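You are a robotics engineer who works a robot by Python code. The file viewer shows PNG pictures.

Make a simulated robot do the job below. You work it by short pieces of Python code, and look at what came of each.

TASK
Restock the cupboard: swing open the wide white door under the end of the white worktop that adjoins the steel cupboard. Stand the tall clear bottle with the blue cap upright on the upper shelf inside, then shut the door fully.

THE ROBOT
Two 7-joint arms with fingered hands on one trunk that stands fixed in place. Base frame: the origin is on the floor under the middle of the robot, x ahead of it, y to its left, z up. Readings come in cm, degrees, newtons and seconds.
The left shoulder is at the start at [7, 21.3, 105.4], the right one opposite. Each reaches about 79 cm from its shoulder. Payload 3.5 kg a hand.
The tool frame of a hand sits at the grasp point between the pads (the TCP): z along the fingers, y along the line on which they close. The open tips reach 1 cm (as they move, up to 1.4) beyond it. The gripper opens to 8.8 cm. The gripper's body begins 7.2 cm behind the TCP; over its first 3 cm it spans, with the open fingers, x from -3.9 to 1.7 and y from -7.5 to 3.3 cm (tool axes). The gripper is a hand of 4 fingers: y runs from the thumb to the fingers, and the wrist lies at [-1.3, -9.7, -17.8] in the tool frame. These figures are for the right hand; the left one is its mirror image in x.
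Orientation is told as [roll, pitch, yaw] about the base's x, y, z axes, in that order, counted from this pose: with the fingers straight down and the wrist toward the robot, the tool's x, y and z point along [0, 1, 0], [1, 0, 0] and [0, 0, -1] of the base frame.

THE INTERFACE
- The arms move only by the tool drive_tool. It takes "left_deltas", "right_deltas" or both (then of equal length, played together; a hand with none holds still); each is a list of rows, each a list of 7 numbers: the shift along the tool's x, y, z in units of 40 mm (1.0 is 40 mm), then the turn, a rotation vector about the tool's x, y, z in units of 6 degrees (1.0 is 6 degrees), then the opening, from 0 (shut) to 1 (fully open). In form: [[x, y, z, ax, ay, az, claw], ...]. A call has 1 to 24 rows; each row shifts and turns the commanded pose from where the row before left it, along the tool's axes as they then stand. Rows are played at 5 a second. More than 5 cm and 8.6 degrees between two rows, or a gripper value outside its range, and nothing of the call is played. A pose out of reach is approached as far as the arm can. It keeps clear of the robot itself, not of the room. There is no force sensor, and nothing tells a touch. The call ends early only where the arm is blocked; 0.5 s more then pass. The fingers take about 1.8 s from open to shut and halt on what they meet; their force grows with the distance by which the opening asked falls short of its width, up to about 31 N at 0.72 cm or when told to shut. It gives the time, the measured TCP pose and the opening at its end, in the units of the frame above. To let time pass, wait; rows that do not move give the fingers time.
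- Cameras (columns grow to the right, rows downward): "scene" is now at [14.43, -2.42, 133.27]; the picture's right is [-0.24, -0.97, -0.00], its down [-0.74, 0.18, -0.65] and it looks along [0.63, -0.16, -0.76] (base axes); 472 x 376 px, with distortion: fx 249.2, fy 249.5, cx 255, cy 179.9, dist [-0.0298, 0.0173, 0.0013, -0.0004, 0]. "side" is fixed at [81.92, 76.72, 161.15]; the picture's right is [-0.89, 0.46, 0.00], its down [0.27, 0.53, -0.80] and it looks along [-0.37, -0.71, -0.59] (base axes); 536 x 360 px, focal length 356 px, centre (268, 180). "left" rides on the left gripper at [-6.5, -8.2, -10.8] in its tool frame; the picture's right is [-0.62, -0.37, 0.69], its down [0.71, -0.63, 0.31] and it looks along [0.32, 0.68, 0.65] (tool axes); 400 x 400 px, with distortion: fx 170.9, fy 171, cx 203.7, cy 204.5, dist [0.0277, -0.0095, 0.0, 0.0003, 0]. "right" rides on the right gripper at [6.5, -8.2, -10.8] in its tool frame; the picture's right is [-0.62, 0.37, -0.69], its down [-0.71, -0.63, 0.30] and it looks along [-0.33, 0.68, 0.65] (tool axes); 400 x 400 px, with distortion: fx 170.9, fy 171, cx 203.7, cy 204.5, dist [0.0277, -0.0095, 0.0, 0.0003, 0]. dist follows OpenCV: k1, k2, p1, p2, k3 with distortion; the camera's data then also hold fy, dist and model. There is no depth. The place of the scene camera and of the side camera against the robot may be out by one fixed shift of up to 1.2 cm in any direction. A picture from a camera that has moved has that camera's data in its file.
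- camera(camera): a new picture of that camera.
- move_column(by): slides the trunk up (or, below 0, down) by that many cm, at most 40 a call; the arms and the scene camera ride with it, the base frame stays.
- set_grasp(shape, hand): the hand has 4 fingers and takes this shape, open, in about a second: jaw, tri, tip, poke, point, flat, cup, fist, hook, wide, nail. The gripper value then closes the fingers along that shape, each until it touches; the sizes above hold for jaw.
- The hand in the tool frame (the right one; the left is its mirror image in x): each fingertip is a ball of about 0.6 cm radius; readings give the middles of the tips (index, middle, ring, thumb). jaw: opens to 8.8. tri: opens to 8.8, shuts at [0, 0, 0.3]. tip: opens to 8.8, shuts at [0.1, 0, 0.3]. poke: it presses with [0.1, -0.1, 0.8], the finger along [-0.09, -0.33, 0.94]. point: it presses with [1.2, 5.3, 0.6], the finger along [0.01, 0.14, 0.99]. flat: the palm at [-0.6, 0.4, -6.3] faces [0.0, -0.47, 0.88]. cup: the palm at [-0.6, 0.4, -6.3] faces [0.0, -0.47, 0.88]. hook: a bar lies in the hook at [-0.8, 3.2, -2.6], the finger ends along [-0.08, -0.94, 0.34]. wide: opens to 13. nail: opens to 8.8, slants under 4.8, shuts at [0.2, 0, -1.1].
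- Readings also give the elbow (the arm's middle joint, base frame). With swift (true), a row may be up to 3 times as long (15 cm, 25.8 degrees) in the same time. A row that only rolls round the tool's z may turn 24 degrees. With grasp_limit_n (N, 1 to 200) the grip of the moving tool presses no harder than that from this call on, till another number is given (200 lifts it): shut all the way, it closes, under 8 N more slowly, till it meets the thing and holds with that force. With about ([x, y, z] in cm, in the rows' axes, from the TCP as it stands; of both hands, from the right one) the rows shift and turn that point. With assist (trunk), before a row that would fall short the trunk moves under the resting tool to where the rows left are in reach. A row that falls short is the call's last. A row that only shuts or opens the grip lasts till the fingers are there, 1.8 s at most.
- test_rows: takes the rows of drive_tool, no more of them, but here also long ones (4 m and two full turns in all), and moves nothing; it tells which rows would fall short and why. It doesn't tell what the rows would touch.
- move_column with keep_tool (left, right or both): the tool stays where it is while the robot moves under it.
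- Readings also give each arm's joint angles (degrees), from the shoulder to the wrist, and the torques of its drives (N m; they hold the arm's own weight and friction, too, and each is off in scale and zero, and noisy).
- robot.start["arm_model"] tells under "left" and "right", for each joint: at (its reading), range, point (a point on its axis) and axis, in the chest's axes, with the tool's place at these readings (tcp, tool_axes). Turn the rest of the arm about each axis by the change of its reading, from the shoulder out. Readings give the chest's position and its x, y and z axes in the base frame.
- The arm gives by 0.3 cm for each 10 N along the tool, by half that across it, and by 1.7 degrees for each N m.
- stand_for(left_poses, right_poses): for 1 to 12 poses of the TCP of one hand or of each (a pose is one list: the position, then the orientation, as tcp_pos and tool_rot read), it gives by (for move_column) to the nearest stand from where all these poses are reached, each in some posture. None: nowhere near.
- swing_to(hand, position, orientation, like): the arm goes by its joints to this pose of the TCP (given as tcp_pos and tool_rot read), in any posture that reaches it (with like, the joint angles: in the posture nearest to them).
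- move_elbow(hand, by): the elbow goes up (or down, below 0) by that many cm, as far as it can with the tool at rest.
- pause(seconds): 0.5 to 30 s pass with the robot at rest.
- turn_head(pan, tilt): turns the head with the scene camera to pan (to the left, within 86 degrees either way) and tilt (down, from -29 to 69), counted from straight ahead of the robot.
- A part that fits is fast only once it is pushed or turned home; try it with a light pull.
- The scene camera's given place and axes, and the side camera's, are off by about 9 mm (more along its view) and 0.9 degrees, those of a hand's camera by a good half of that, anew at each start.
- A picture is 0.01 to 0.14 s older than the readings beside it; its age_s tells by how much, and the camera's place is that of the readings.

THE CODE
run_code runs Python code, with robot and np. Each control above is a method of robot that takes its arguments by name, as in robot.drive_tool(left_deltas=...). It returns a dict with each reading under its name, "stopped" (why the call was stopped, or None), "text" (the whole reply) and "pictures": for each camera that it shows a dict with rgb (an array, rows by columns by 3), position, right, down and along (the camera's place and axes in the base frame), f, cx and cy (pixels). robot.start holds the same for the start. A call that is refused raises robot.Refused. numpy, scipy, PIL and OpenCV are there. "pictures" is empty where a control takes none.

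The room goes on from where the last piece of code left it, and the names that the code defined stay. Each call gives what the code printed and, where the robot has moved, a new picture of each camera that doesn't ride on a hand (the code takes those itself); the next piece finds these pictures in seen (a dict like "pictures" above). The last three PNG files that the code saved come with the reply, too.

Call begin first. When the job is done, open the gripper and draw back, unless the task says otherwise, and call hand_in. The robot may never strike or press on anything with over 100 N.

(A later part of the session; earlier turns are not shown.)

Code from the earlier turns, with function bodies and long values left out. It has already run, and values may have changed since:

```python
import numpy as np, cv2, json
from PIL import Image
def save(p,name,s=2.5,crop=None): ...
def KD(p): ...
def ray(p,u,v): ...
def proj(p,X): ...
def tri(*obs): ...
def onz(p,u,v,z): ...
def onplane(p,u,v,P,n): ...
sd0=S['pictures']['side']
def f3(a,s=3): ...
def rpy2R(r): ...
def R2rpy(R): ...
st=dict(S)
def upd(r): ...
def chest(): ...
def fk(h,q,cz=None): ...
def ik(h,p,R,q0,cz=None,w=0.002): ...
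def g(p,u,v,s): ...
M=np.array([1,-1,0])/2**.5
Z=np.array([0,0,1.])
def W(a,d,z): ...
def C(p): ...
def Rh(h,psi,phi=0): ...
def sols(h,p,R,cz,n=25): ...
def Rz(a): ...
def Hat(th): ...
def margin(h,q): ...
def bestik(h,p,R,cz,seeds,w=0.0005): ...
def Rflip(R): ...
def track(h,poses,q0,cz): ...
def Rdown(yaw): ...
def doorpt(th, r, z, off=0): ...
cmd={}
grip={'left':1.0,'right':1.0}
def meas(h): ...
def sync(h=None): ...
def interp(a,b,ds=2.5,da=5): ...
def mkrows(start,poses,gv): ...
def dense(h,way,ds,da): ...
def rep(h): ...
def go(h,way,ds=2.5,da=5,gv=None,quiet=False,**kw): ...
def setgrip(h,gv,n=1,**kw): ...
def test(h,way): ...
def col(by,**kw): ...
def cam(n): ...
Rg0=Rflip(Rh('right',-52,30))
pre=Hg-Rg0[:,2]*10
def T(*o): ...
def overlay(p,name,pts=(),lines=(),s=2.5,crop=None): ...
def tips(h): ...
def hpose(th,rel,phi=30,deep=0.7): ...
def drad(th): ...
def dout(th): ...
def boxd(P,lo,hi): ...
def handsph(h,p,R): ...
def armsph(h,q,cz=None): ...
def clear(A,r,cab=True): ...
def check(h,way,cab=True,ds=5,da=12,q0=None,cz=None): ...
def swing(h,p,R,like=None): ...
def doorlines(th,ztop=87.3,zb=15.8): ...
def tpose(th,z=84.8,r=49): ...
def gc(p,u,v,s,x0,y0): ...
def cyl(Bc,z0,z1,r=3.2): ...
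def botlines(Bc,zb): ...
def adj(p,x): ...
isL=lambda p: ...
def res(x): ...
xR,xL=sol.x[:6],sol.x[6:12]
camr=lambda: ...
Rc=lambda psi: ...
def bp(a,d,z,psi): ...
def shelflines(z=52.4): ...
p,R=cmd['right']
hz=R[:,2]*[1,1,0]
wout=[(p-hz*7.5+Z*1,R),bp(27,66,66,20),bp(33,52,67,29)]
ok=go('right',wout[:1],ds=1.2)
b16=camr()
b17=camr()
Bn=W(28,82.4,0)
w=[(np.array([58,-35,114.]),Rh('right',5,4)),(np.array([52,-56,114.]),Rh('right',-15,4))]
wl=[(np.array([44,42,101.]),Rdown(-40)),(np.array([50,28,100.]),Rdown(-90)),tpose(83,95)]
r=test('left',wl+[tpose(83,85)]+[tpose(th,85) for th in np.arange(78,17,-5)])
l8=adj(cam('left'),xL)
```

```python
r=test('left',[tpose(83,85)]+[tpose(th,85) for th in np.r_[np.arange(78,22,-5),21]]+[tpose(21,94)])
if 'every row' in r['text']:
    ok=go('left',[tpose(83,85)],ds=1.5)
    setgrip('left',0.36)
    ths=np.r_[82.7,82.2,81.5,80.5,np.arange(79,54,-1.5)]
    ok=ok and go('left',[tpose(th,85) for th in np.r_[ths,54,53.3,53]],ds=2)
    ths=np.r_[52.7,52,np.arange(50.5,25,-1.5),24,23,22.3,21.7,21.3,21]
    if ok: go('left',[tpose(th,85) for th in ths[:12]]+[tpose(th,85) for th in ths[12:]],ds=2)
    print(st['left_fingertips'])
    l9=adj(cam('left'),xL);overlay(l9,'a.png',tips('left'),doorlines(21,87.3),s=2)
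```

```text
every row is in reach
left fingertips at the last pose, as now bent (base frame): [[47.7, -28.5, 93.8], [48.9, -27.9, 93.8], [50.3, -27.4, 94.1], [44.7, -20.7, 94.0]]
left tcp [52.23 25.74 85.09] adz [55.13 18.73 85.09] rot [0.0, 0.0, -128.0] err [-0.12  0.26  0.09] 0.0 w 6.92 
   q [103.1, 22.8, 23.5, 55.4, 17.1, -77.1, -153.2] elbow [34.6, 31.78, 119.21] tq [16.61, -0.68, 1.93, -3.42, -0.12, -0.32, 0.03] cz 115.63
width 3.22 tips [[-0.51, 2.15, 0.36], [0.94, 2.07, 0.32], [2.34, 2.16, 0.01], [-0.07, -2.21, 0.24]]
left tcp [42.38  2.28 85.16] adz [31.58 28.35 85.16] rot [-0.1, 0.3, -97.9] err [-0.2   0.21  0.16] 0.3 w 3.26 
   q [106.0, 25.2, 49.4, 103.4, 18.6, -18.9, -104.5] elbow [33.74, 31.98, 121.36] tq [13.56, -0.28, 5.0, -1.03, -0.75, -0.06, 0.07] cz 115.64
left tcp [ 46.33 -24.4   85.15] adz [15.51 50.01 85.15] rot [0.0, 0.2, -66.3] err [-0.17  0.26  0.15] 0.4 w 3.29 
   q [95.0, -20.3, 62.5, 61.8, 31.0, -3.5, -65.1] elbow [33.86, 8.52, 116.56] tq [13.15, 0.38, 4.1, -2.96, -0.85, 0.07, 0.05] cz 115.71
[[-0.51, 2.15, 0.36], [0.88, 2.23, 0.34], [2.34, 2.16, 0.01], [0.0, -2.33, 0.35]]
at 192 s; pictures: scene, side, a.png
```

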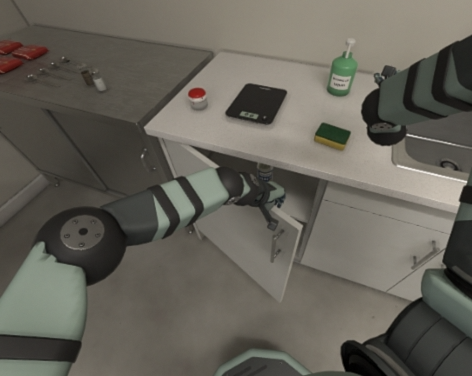

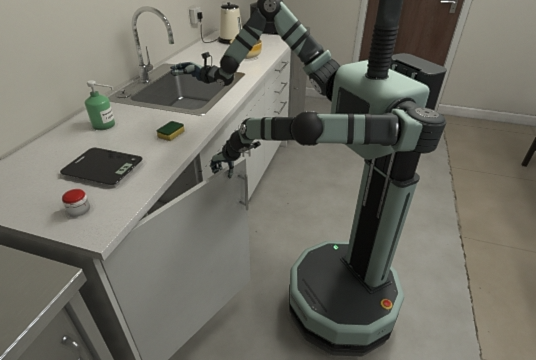

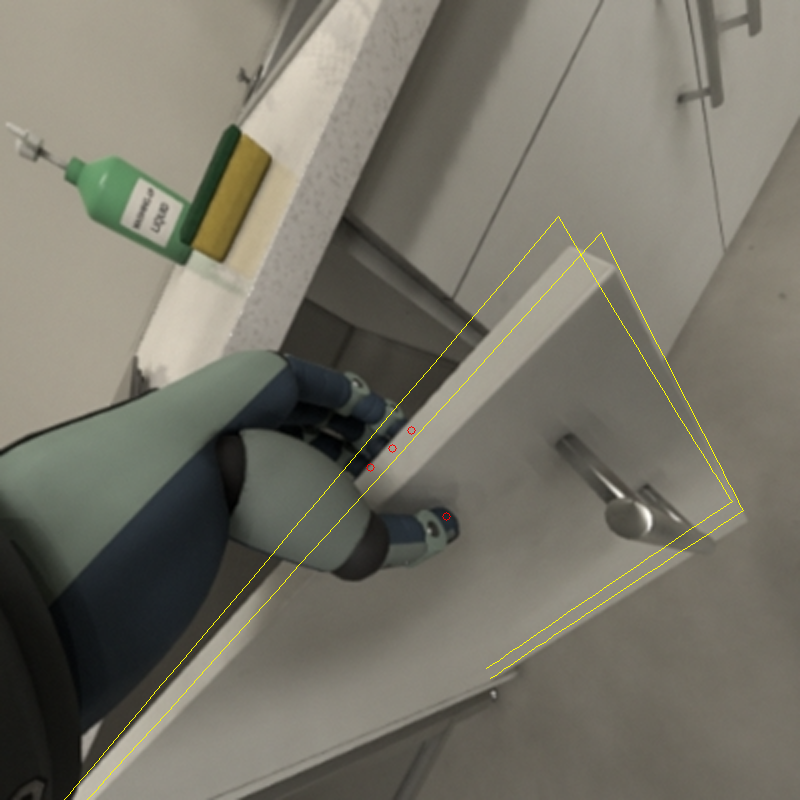

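```python
setgrip('left',0.6)
go('left',[tpose(21.5,95),(np.array([48,0,104.]),Rdown(-65)),(np.array([48,26,106.]),Rdown(-65))],ds=3,da=5)
doorth=22
def ppose(th,gap,r=41,z=75,rel=None):
    rel=th*0.6 if rel is None else rel
    R=Rflip(Rh('right',-45-th+rel,30))
    # leading fingertip (ring, shut) touches the outer face when gap=0
    tp=np.array([[0.5,0.6,0.3],[-0.9,0.6,0.3],[-2.3,0.6,0],[0,-0.7,0.3]])@R.T
    lead=(tp@(-dout(th))).max()+0.6
    return doorpt(th,r,z,-0.5-lead-gap),R
pA=np.array([56,-24,104.]);RA=Rflip(Rh('right',-48,45))
qA,e,er=ik('right',pA,RA,[110,50,60,110,40,30,-100],w=0.003);print(qA,e,er)
w1=[(np.array([57,-40,116.]),Rh('right',-5,4))]
r=test('right',w1)
q0=track('right',dense('right',w1,8,12),st['right_joint angles'],None)[-1][0];print(q0)
for t in np.linspace(0,1,7):
    q=q0+(qA-q0)*t;A,rr=armsph('right',q);print(fk('right',q)[0],'minz',round((A[:,2]-rr).min(),1))
keep=cmd['right'];cmd['right']=(pA,RA)
pp=ppose(22,5)
wp=[(pp[0]+Z*24+dout(22)*4,Rflip(Rh('right',-54,45))),(pp[0]+Z*8+dout(22)*3,Rflip(Rh('right',-54,35))),pp]+[ppose(th,0) for th in(22,15,8,0)]
check('right',wp[:3],q0=qA,ds=6)
for q,e,er,el in track('right',wp[2:],[85,20,30,110,-20,90,-110],None): print(q.round(0),e.round(1),el)
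cmd['right']=keep
```

```text
width 5.14 tips [[-0.5, 3.21, 0.38], [0.98, 3.32, 0.32], [2.32, 3.16, -0.03], [0.01, -3.3, 0.27]]
left tcp [ 47.75  26.29 105.99] adz [ 52.35  15.17 105.99] rot [0.0, 0.0, -65.2] err [-0.25  0.29 -0.01] 0.2 w 5.14 
   q [134.3, 61.2, 59.4, 98.9, 58.0, -36.9, -104.9] elbow [19.88, 46.16, 126.23] tq [9.78, -5.75, 5.6, -1.8, -0.71, -0.05, 0.09] cz 115.35
[124.3   49.05  64.04 118.69  58.3   31.98 -84.19] 0.0010286460869099179 0.001742298782546473
every row is in reach
right fingertips at the last pose, as now bent (base frame): [[57.3, -42.0, 116.4], [57.2, -42.0, 115.0], [56.8, -41.9, 113.6], [57.5, -38.1, 115.9]]
[145.32   2.51  -1.14 118.86  59.4   42.07 137.06]
[ 57. -40. 116.] minz 109.9
[ 57.73 -35.53 107.85] minz 105.6
[ 57.02 -30.88 102.16] minz 99.3
[ 55.83 -26.93  99.23] minz 96.4
[ 55.02 -24.34  98.86] minz 96.4
[ 55.1  -23.37 100.59] minz 98.8
[ 56. -24. 104.] minz 102.6
[134.  32.  50. 124.  57.  33. -61.] 0.0 {'top': (14.9, 0), 'cab': (19.7, 0), 'door': (13.6, 0), 'bar': (18.4, 2), 'base': (79.5, 9)}
[138.  12.  44. 126.  57.  31. -38.] 0.0 {'top': (17.1, 1), 'cab': (21.9, 1), 'door': (12.8, 2), 'bar': (16.7, 2), 'base': (77.3, 9)}
[137.  -3.  46. 126.  63.  27. -20.] 0.0 {'top': (20.1, 1), 'cab': (24.9, 1), 'door': (13.8, 2), 'bar': (15.8, 2), 'base': (75.2, 9)}
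[127. -10.  42. 123.  69.  35. -12.] 0.0 {'top': (18.0, 1), 'cab': (22.6, 1), 'door': (9.9, 2), 'bar': (11.6, 2), 'base': (69.2, 9)}
[115. -16.  37. 116.  75.  42.  -6.] 0.0 {'top': (17.2, 1), 'cab': (21.3, 1), 'door': (7.7, 2), 'bar': (8.6, 2), 'base': (63.2, 9)}
[102. -20.  31. 107.  80.  46.  -2.] 0.0 {'top': (17.2, 1), 'cab': (21.0, 1), 'door': (7.3, 2), 'bar': (7.9, 2), 'base': (57.3, 9)}
[ 92. -19.  27.  98.  81.  51.  -4.] 0.0 {'top': (17.0, 1), 'cab': (19.7, 1), 'door': (5.8, 2), 'bar': (7.3, 2), 'base': (52.9, 9)}
[ 83. -15.  26.  88.  80.  58. -11.] 0.0 {'top': (17.8, 1), 'cab': (18.4, 1), 'door': (4.3, 2), 'bar': (7.0, 2), 'base': (48.6, 9)}
[  73.   20.   47.   98.  -10.   88. -124.] 0.0 [ 33.75 -29.2  105.17]
[  77.   24.   41.   98.  -11.   82. -122.] 0.0 [ 33.65 -31.52 107.19]
[  83.   26.   30.   97.  -17.   73. -120.] 0.0 [ 33.8  -32.79 109.79]
[  87.   27.   22.   92.  -23.   63. -119.] 0.0 [ 33.57 -33.85 111.14]
[  87.   29.   18.   82.  -26.   51. -118.] 0.0 [ 33.07 -34.89 111.28]
at 199 s; pictures: scene, side
```

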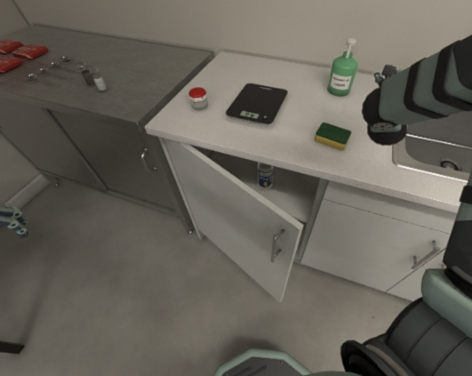

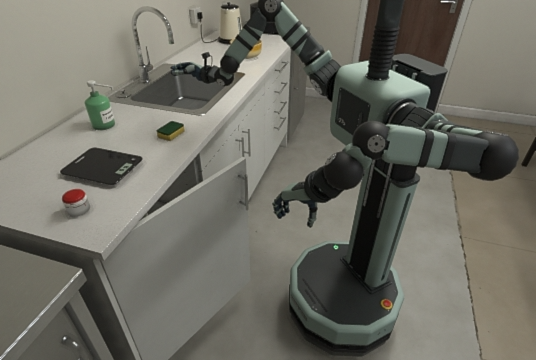

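```python
col(10)
go('right',[(np.array([57,-38,126.]),Rh('right',-5,4))],ds=3)
setgrip('right',0.03)
pA=np.array([56,-24,117.])
qA,e,er=ik('right',pA,RA,[115,60,70,115,45,30,-100],w=0.003);print(qA,e,er)
q0=np.array(st['right_joint angles'])
mz=min((lambda A,rr:(A[:,2]-rr).min())(*armsph('right',q0+(qA-q0)*t)) for t in np.linspace(0,1,9));print(mz)
if mz>102:
    swing('right',pA,RA,qA)
    col(-10)
    r=test('right',wp)
    check('right',wp[:3],ds=6)
```

```text
cz 115.35 -> 125.4
right tcp [ 57.04 -38.01 125.94] adz [ 13.46  67.21 125.94] rot [85.9, -0.1, -95.2] err [ 0.04 -0.01 -0.06] 0.2 w 2.62 
   q [144.7, 6.9, 8.0, 119.3, 70.7, 41.8, 138.6] elbow [26.35, -24.64, 147.86] tq [8.25, -1.16, -0.04, -4.52, 1.11, 0.66, -0.09] cz 125.46
width 0.4 tips [[0.42, 0.6, 0.29], [-0.9, 0.39, 0.19], [-2.29, 0.81, 0.01], [0.03, -0.11, 0.01]]
[123.97  49.99  71.15 117.49  64.34  28.62 -84.66] 0.0009091406942069244 0.001927702965822978
108.91439491291888
right tcp [ 56.04 -24.04 117.01] adz [ 22.63  56.63 117.01] rot [-45.0, -0.1, 41.8] err [ 0.04 -0.04  0.01] 0.2 w 0.3 
   q [127.5, 49.1, 66.8, 118.2, 62.4, 27.9, -83.1] elbow [24.34, -41.54, 137.59] tq [8.21, -4.53, 5.74, -3.5, -0.47, 0.53, -0.04] cz 125.45
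cz 125.45 -> 115.62
every row is in reach
right fingertips at the last pose, as now bent (base frame): [[61.0, -31.4, 74.4], [61.5, -31.8, 75.6], [61.9, -32.1, 76.9], [60.1, -32.5, 74.8]]
[136.  32.  51. 123.  57.  30. -61.] 0.0 {'top': (16.4, 0), 'cab': (21.1, 0), 'door': (15.6, 0), 'bar': (20.3, 2), 'base': (81.5, 9)}
[139.  13.  44. 126.  57.  30. -39.] 0.0 {'top': (17.8, 1), 'cab': (22.6, 1), 'door': (13.8, 2), 'bar': (17.6, 2), 'base': (78.3, 9)}
[137.  -3.  46. 126.  62.  28. -20.] 0.0 {'top': (20.1, 1), 'cab': (24.9, 1), 'door': (13.8, 2), 'bar': (15.8, 2), 'base': (75.2, 9)}
[126. -10.  42. 122.  69.  36. -12.] 0.0 {'top': (18.0, 1), 'cab': (22.6, 1), 'door': (9.9, 2), 'bar': (11.6, 2), 'base': (69.2, 9)}
[114. -15.  37. 116.  75.  42.  -6.] 0.0 {'top': (17.2, 1), 'cab': (21.3, 1), 'door': (7.7, 2), 'bar': (8.6, 2), 'base': (63.2, 9)}
[101. -19.  31. 106.  80.  47.  -3.] 0.0 {'top': (17.2, 1), 'cab': (21.0, 1), 'door': (7.3, 2), 'bar': (7.9, 2), 'base': (57.3, 9)}
[ 92. -18.  27.  98.  81.  52.  -5.] 0.0 {'top': (17.0, 1), 'cab': (19.7, 1), 'door': (5.8, 2), 'bar': (7.3, 2), 'base': (52.9, 9)}
[ 82. -14.  26.  88.  80.  59. -13.] 0.0 {'top': (17.8, 1), 'cab': (18.4, 1), 'door': (4.3, 2), 'bar': (7.0, 2), 'base': (48.6, 9)}
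at 210 s; pictures: scene, side
```

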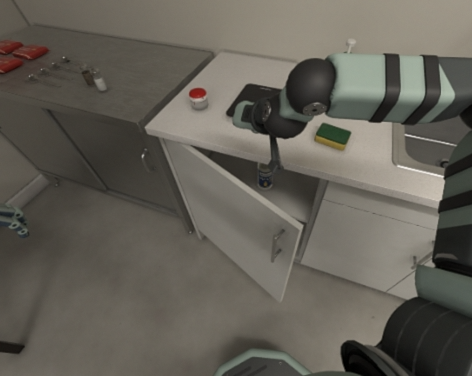

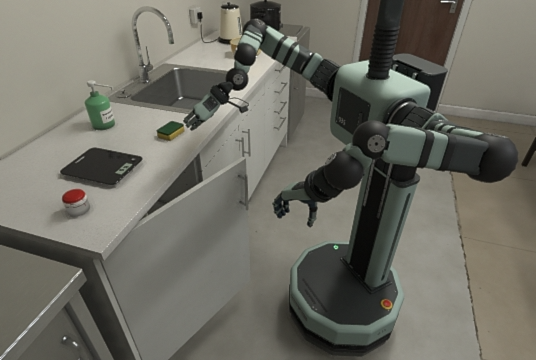

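```python
grip['right']=0.08
for wpt in wp[:3]:
    ok=go('right',[wpt],ds=2,da=4)
    c=clear(*armsph('right',st['right_joint angles']));print(c)
    if not ok or min(v[0] for v in c.values())<3: break
p1=camr();overlay(p1,'a.png',tips('right'),doorlines(22),s=2)
```

```text
right tcp [ 49.18 -10.18  98.88] adz [27.58 41.97 98.88] rot [-45.3, -0.1, 36.4] err [ 0.1   0.09 -0.12] 0.5 w 0.7 
   q [133.2, 1.6, 51.4, 126.2, 69.7, 29.6, -20.8] elbow [29.88, -19.65, 134.18] tq [7.62, 4.24, 3.06, -2.71, 0.74, 0.54, -0.04] cz 115.31
{'top': (20.4, 1), 'cab': (25.2, 1), 'door': (14.0, 2), 'bar': (15.9, 2), 'base': (75.2, 9)}
right tcp [ 49.43 -11.08  82.85] adz [27.12 42.79 82.85] rot [-55.2, 0.1, 36.2] err [-0.04  0.11 -0.15] 0.3 w 0.7 
   q [102.5, -22.7, 28.3, 107.4, 78.8, 44.8, 0.4] elbow [33.57, -8.88, 118.85] tq [8.71, 2.88, 1.28, -0.5, 1.11, 0.38, -0.06] cz 115.58
{'top': (17.4, 1), 'cab': (21.3, 1), 'door': (7.5, 2), 'bar': (7.8, 2), 'base': (57.3, 9)}
right tcp [ 50.54 -13.95  75.04] adz [25.87 45.6  75.04] rot [-60.0, 0.5, 36.7] err [-0.1   0.01  0.04] 0.7 w 0.7 
   q [83.9, -19.0, 21.2, 89.8, 79.2, 54.7, -6.7] elbow [34.15, -10.91, 109.59] tq [8.9, -0.07, 0.89, -0.48, 1.02, 0.45, 0.03] cz 115.33
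{'top': (17.9, 1), 'cab': (18.7, 1), 'door': (4.5, 2), 'bar': (6.8, 2), 'base': (48.7, 9)}
at 216 s; pictures: scene, side, a.png
```

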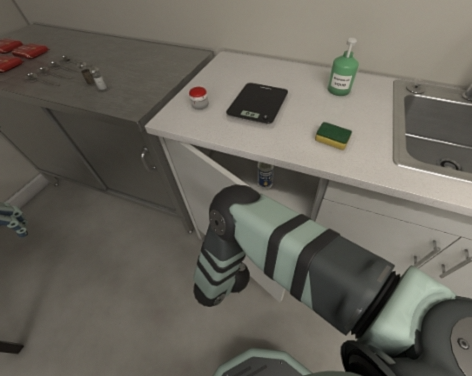

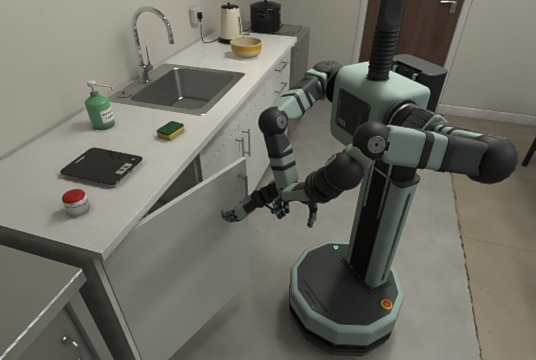

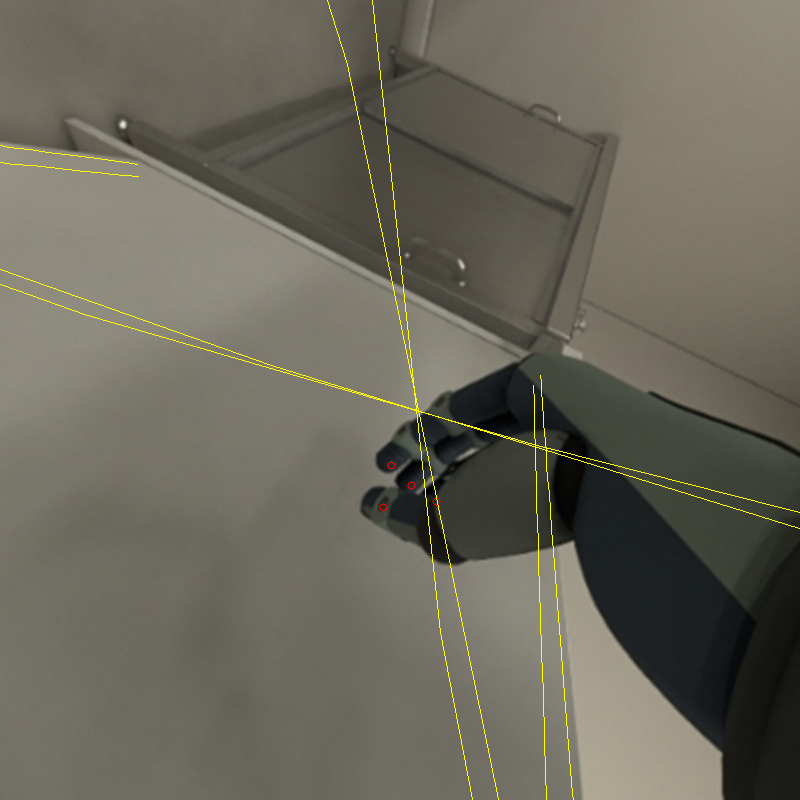

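```python
wq=[ppose(22,0.5,z=74)]+[ppose(th,0,z=74) for th in np.arange(21,1.9,-1)]
r=test('right',wq+[ppose(0,-0.5,z=74)])
doorth=0
for q,e,er,el in track('right',wq[-1:]+[ppose(0,-0.5,z=74)],st['right_joint angles'],None): print(clear(*armsph('right',q)))
if 'every row' in r['text']:
    go('right',wq,ds=0.9,da=3);print(st['right_fingertips'],C(tips('right')))
    p2=camr();save(p2,'a.png',2);save(cam('side'),'b.png',5,crop=(90,120,290,320))
```

```text
every row is in reach
right fingertips at the last pose, as now bent (base frame): [[61.5, -31.5, 73.3], [62.0, -32.0, 74.6], [62.4, -32.2, 75.9], [60.3, -33.0, 73.8]]
{'top': (6.8, 8), 'cab': (0.8, 1), 'door': (0.8, 1), 'bar': (6.9, 2), 'base': (52.8, 9)}
{'top': (5.3, 8), 'cab': (-1.0, 1), 'door': (-1.0, 1), 'bar': (5.9, 8), 'base': (53.7, 9)}
right tcp [ 59.64 -30.67  73.9 ] adz [20.48 63.86 73.9 ] rot [-60.0, 0.4, 44.2] err [ 0.01  0.11 -0.1 ] 0.4 w 0.7 
   q [85.5, -13.6, -23.1, 84.6, 16.1, 58.7, -28.7] elbow [35.44, -15.51, 110.45] tq [9.87, 0.64, -3.52, -1.61, 0.72, 0.55, -0.03] cz 115.23
[[0.5, 0.86, 0.34], [-0.92, 0.87, 0.28], [-2.34, 1.01, -0.01], [-0.05, -1.02, 0.17]] [[21.34 63.92 73.29]
 [21.35 64.57 74.55]
 [21.49 65.03 75.92]
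 [19.46 64.02 73.87]]
at 222 s; pictures: scene, side, a.png, b.png
```

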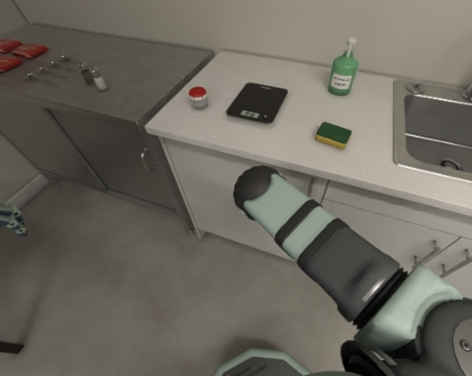

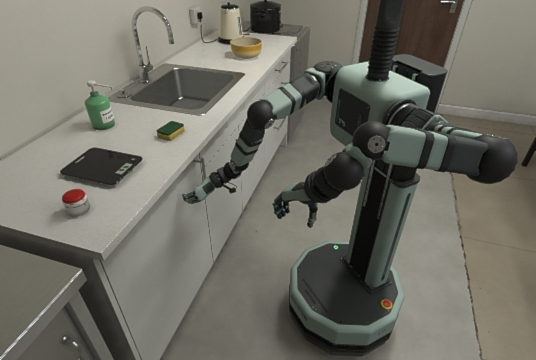

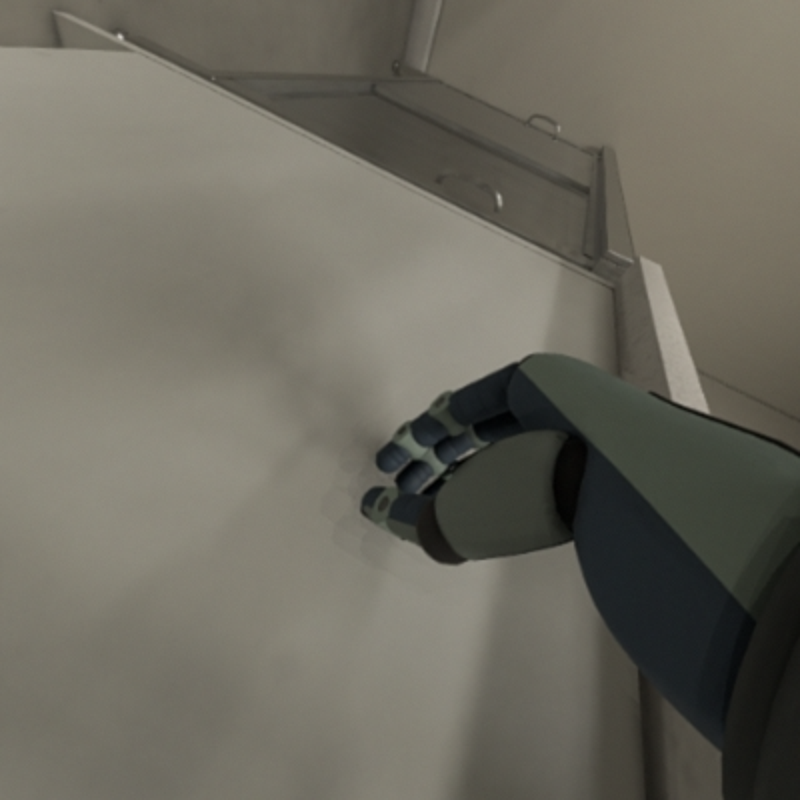

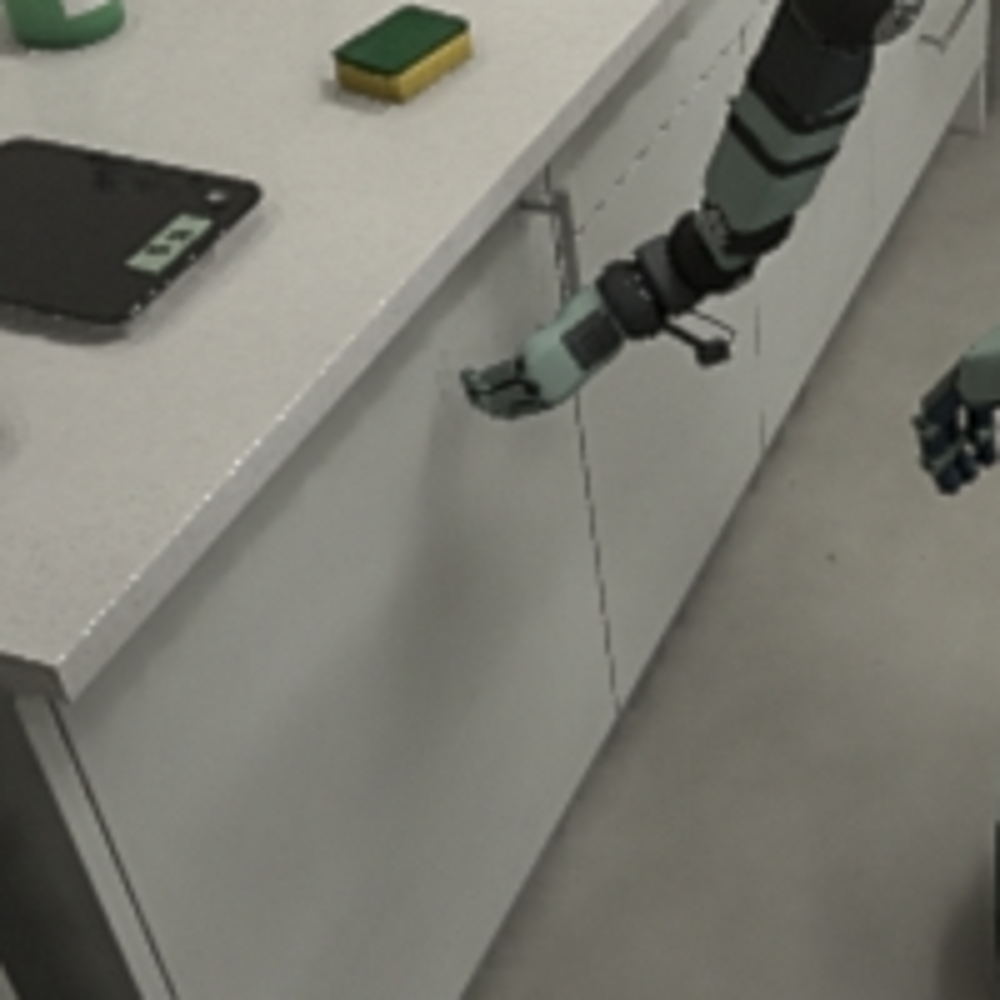

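```python
p0,R0_=cmd['right'];t0=np.array(st['right_joint torques'])
for k in range(1,11):
    go('right',[(p0+M*0.25*k,R0_)],quiet=True)
    dt=np.array(st['right_joint torques'])-t0
    print(k,'cmd d',round(C(cmd['right'][0])[1],2),'meas',C(meas('right')[0]),'ring d',round(C(tips('right'))[2,1],2),st['right_fingertips'][2],dt)
    if np.abs(dt).max()>2.8: break
go('right',[(cmd['right'][0]-M*5,R0_),(W(12,55,78),Rg0),(pre,Rg0)],ds=1.5)
p3=cam('right');save(p3,'a.png',2.5)
```

```text
1 cmd d 64.18 meas [20.38 64.16 73.87] ring d 65.34 [-2.34, 1.01, -0.01] [-0.02 -0.01  0.16 -0.11  0.02 -0.04  0.  ]
2 cmd d 64.43 meas [20.38 64.57 73.94] ring d 65.75 [-2.34, 1.01, -0.01] [ 0.67 -1.19  0.57  0.32  0.19 -0.07  0.01]
3 cmd d 64.68 meas [20.44 64.66 73.93] ring d 65.84 [-2.34, 1.01, -0.01] [-0.07  0.45 -0.11 -0.33 -0.03 -0.1  -0.02]
4 cmd d 64.93 meas [20.4  64.82 73.88] ring d 66.0 [-2.34, 1.01, -0.01] [-0.05  0.3  -0.15 -0.45 -0.03 -0.08 -0.01]
5 cmd d 65.18 meas [20.37 64.98 73.97] ring d 66.15 [-2.34, 1.01, -0.01] [ 0.22  0.22 -0.14 -0.11  0.18 -0.08 -0.01]
6 cmd d 65.43 meas [20.39 65.03 73.95] ring d 66.17 [-2.27, 0.96, 0.0] [ 0.41  2.92 -1.51 -0.53  0.54 -0.43 -0.04]
right tcp [ 44.71 -32.93  80.09] adz [ 8.33 54.9  80.09] rot [-60.0, 0.4, 38.4] err [-0.02 -0.01  0.09] 0.6 w 0.74 
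   q [98.5, 15.5, 7.9, 121.5, 47.8, 88.9, -33.8] elbow [35.5, -28.6, 116.64] tq [7.94, 0.4, 0.6, 0.82, 0.54, 0.51, -0.06] cz 115.17
at 229 s; pictures: scene, side, a.png
```

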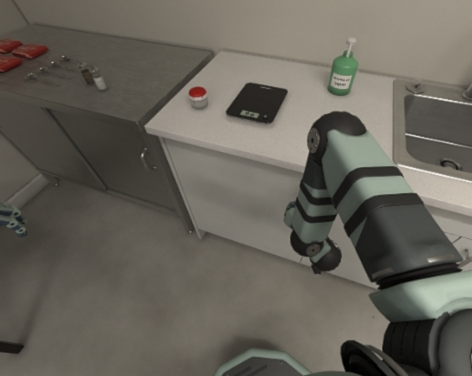

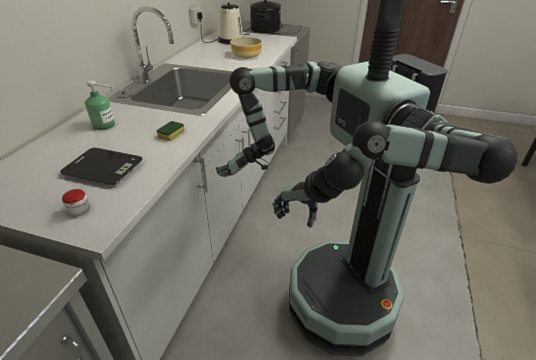

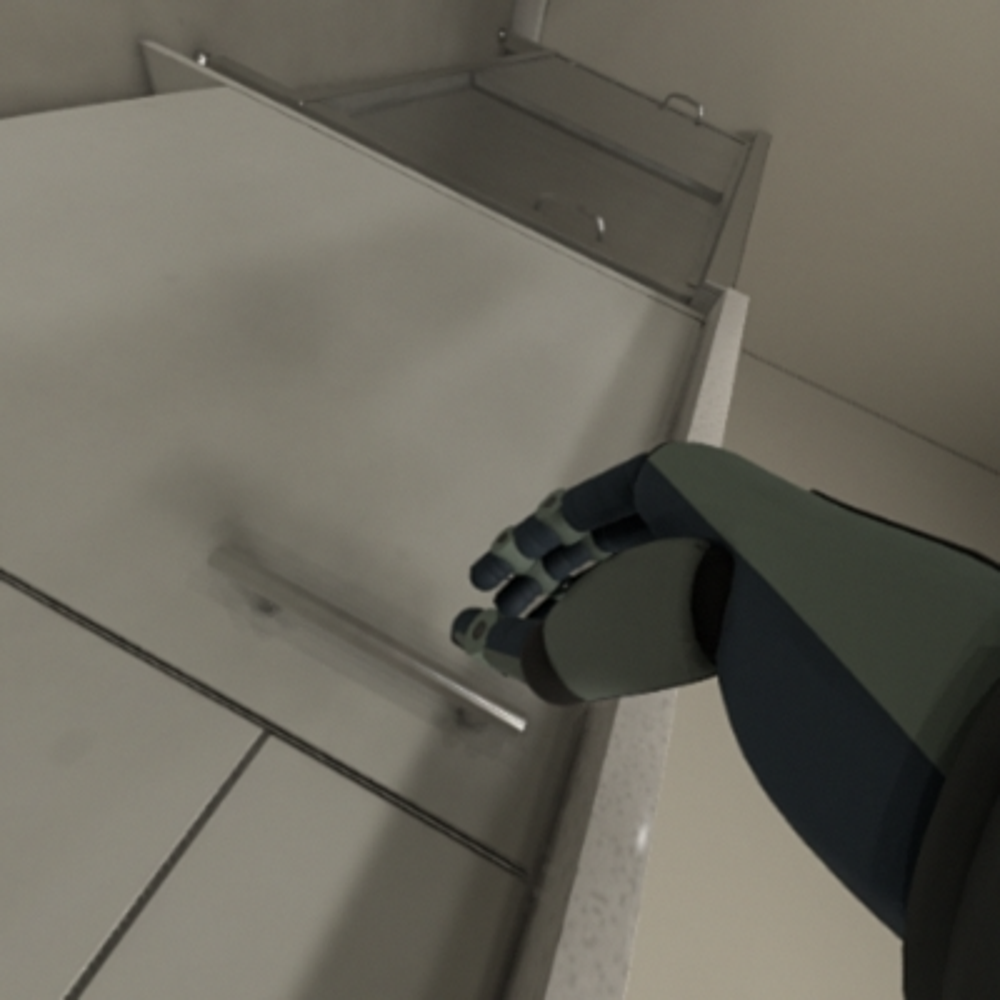

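```python
w=[(np.array([41,-27,84.]),Rflip(Rh('right',-45,65))),(np.array([43,-22,104.]),Rdown(45))]
r=test('right',w)
if 'every row' in r['text']: go('right',w,ds=2.5,da=5)
setgrip('right',1.0);setgrip('left',1.0)
upd(robot.pause(seconds=2))
sdE=cam('side')
a=np.asarray(sd0['rgb']).astype(np.uint8)[50:360,30:270];b=np.asarray(sdE['rgb']).astype(np.uint8)[50:360,30:270]
d=np.clip(np.abs(a.astype(int)-b)*4,0,255).astype(np.uint8)
Image.fromarray(np.hstack([a,b,d])).resize((1800,775),Image.BICUBIC).save('a.png')
print(clear(*armsph('right',st['right_joint angles'])),clear(*armsph('left',st['left_joint angles'])))
```

```text
every row is in reach
right fingertips at the last pose, as now bent (base frame): [[43.3, -21.1, 103.6], [44.2, -22.1, 103.6], [45.2, -23.1, 103.9], [42.3, -22.8, 103.7]]
right tcp [ 42.96 -21.98 104.02] adz [ 14.84  45.92 104.02] rot [-0.3, 0.2, 45.2] err [-0.04  0.02  0.02] 0.4 w 0.74 
   q [151.2, -12.1, -43.3, 124.3, -66.7, -12.4, -46.4] elbow [23.05, -17.18, 139.94] tq [6.42, 0.1, -2.81, -4.22, -0.71, 0.45, -0.06] cz 115.55
width 8.21 tips [[0.47, 4.82, 0.28], [-0.96, 5.02, 0.33], [-2.23, 5.02, 0.07], [-0.03, -5.0, 0.13]]
width 8.61 tips [[-0.54, 5.01, 0.26], [0.9, 4.94, 0.32], [2.24, 5.01, 0.15], [-0.02, -4.88, 0.12]]
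{'top': (19.3, 1), 'cab': (24.1, 1), 'door': (24.4, 1), 'bar': (24.8, 2), 'base': (80.7, 2)} {'top': (44.4, 1), 'cab': (49.1, 1), 'door': (49.3, 1), 'bar': (63.3, 0), 'base': (84.6, 0)}
at 245 s; pictures: scene, side, a.png
```

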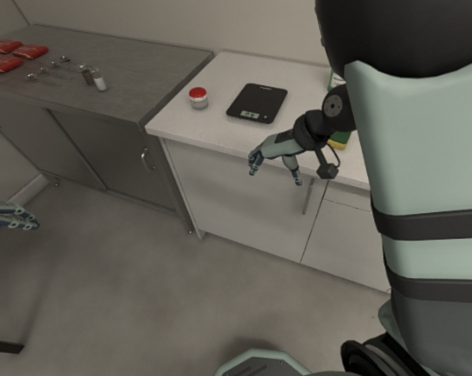

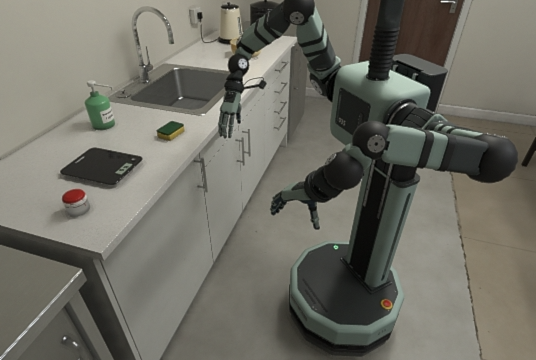

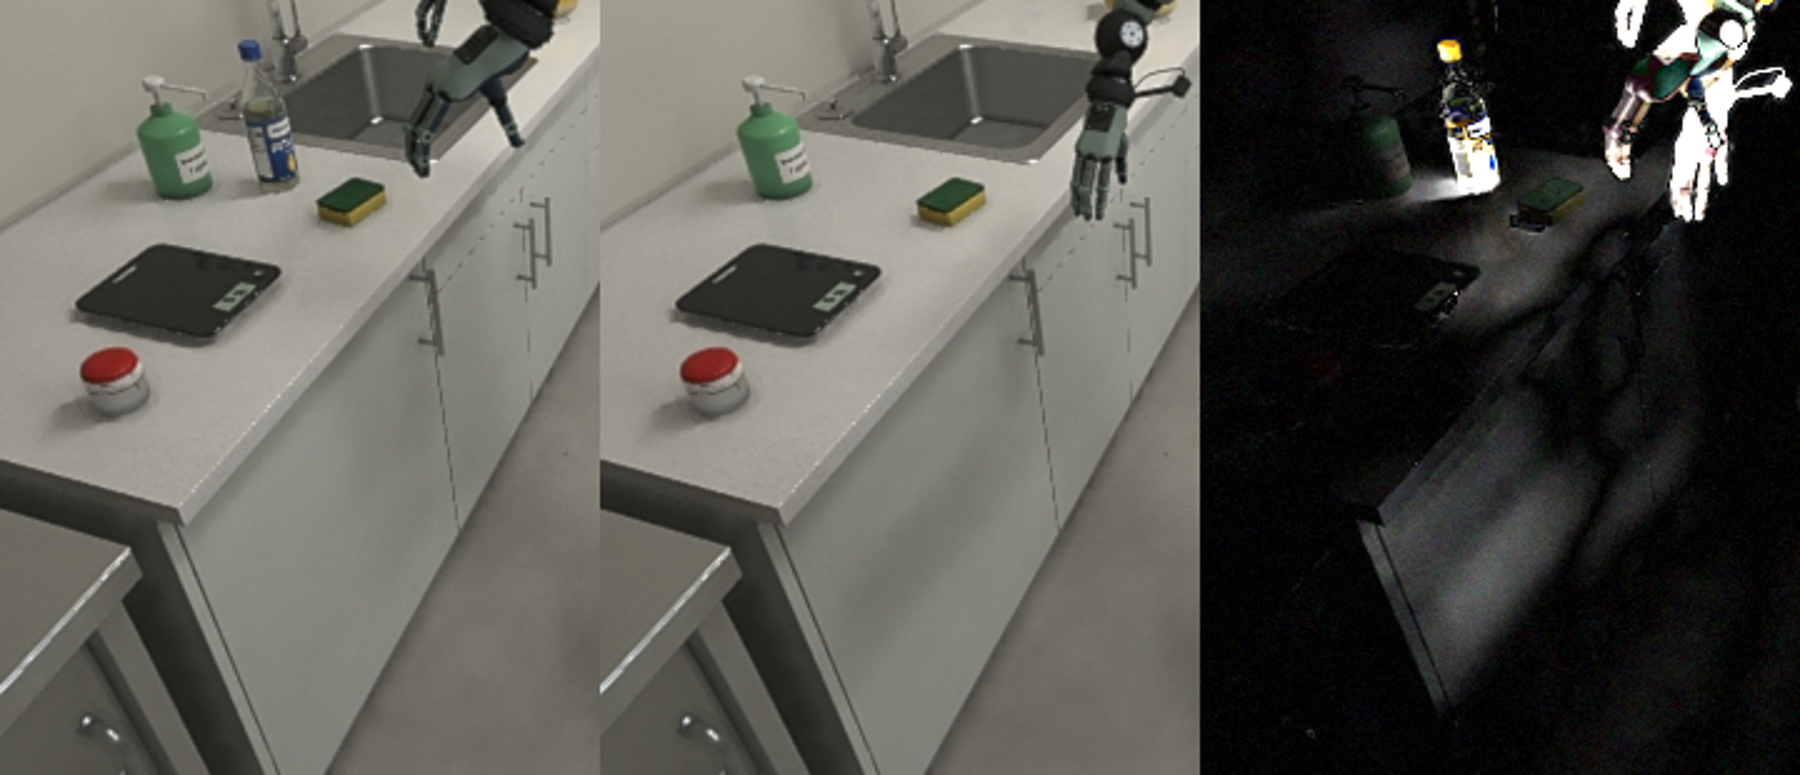

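Request:
hand_in()

```text
Handed in.
```

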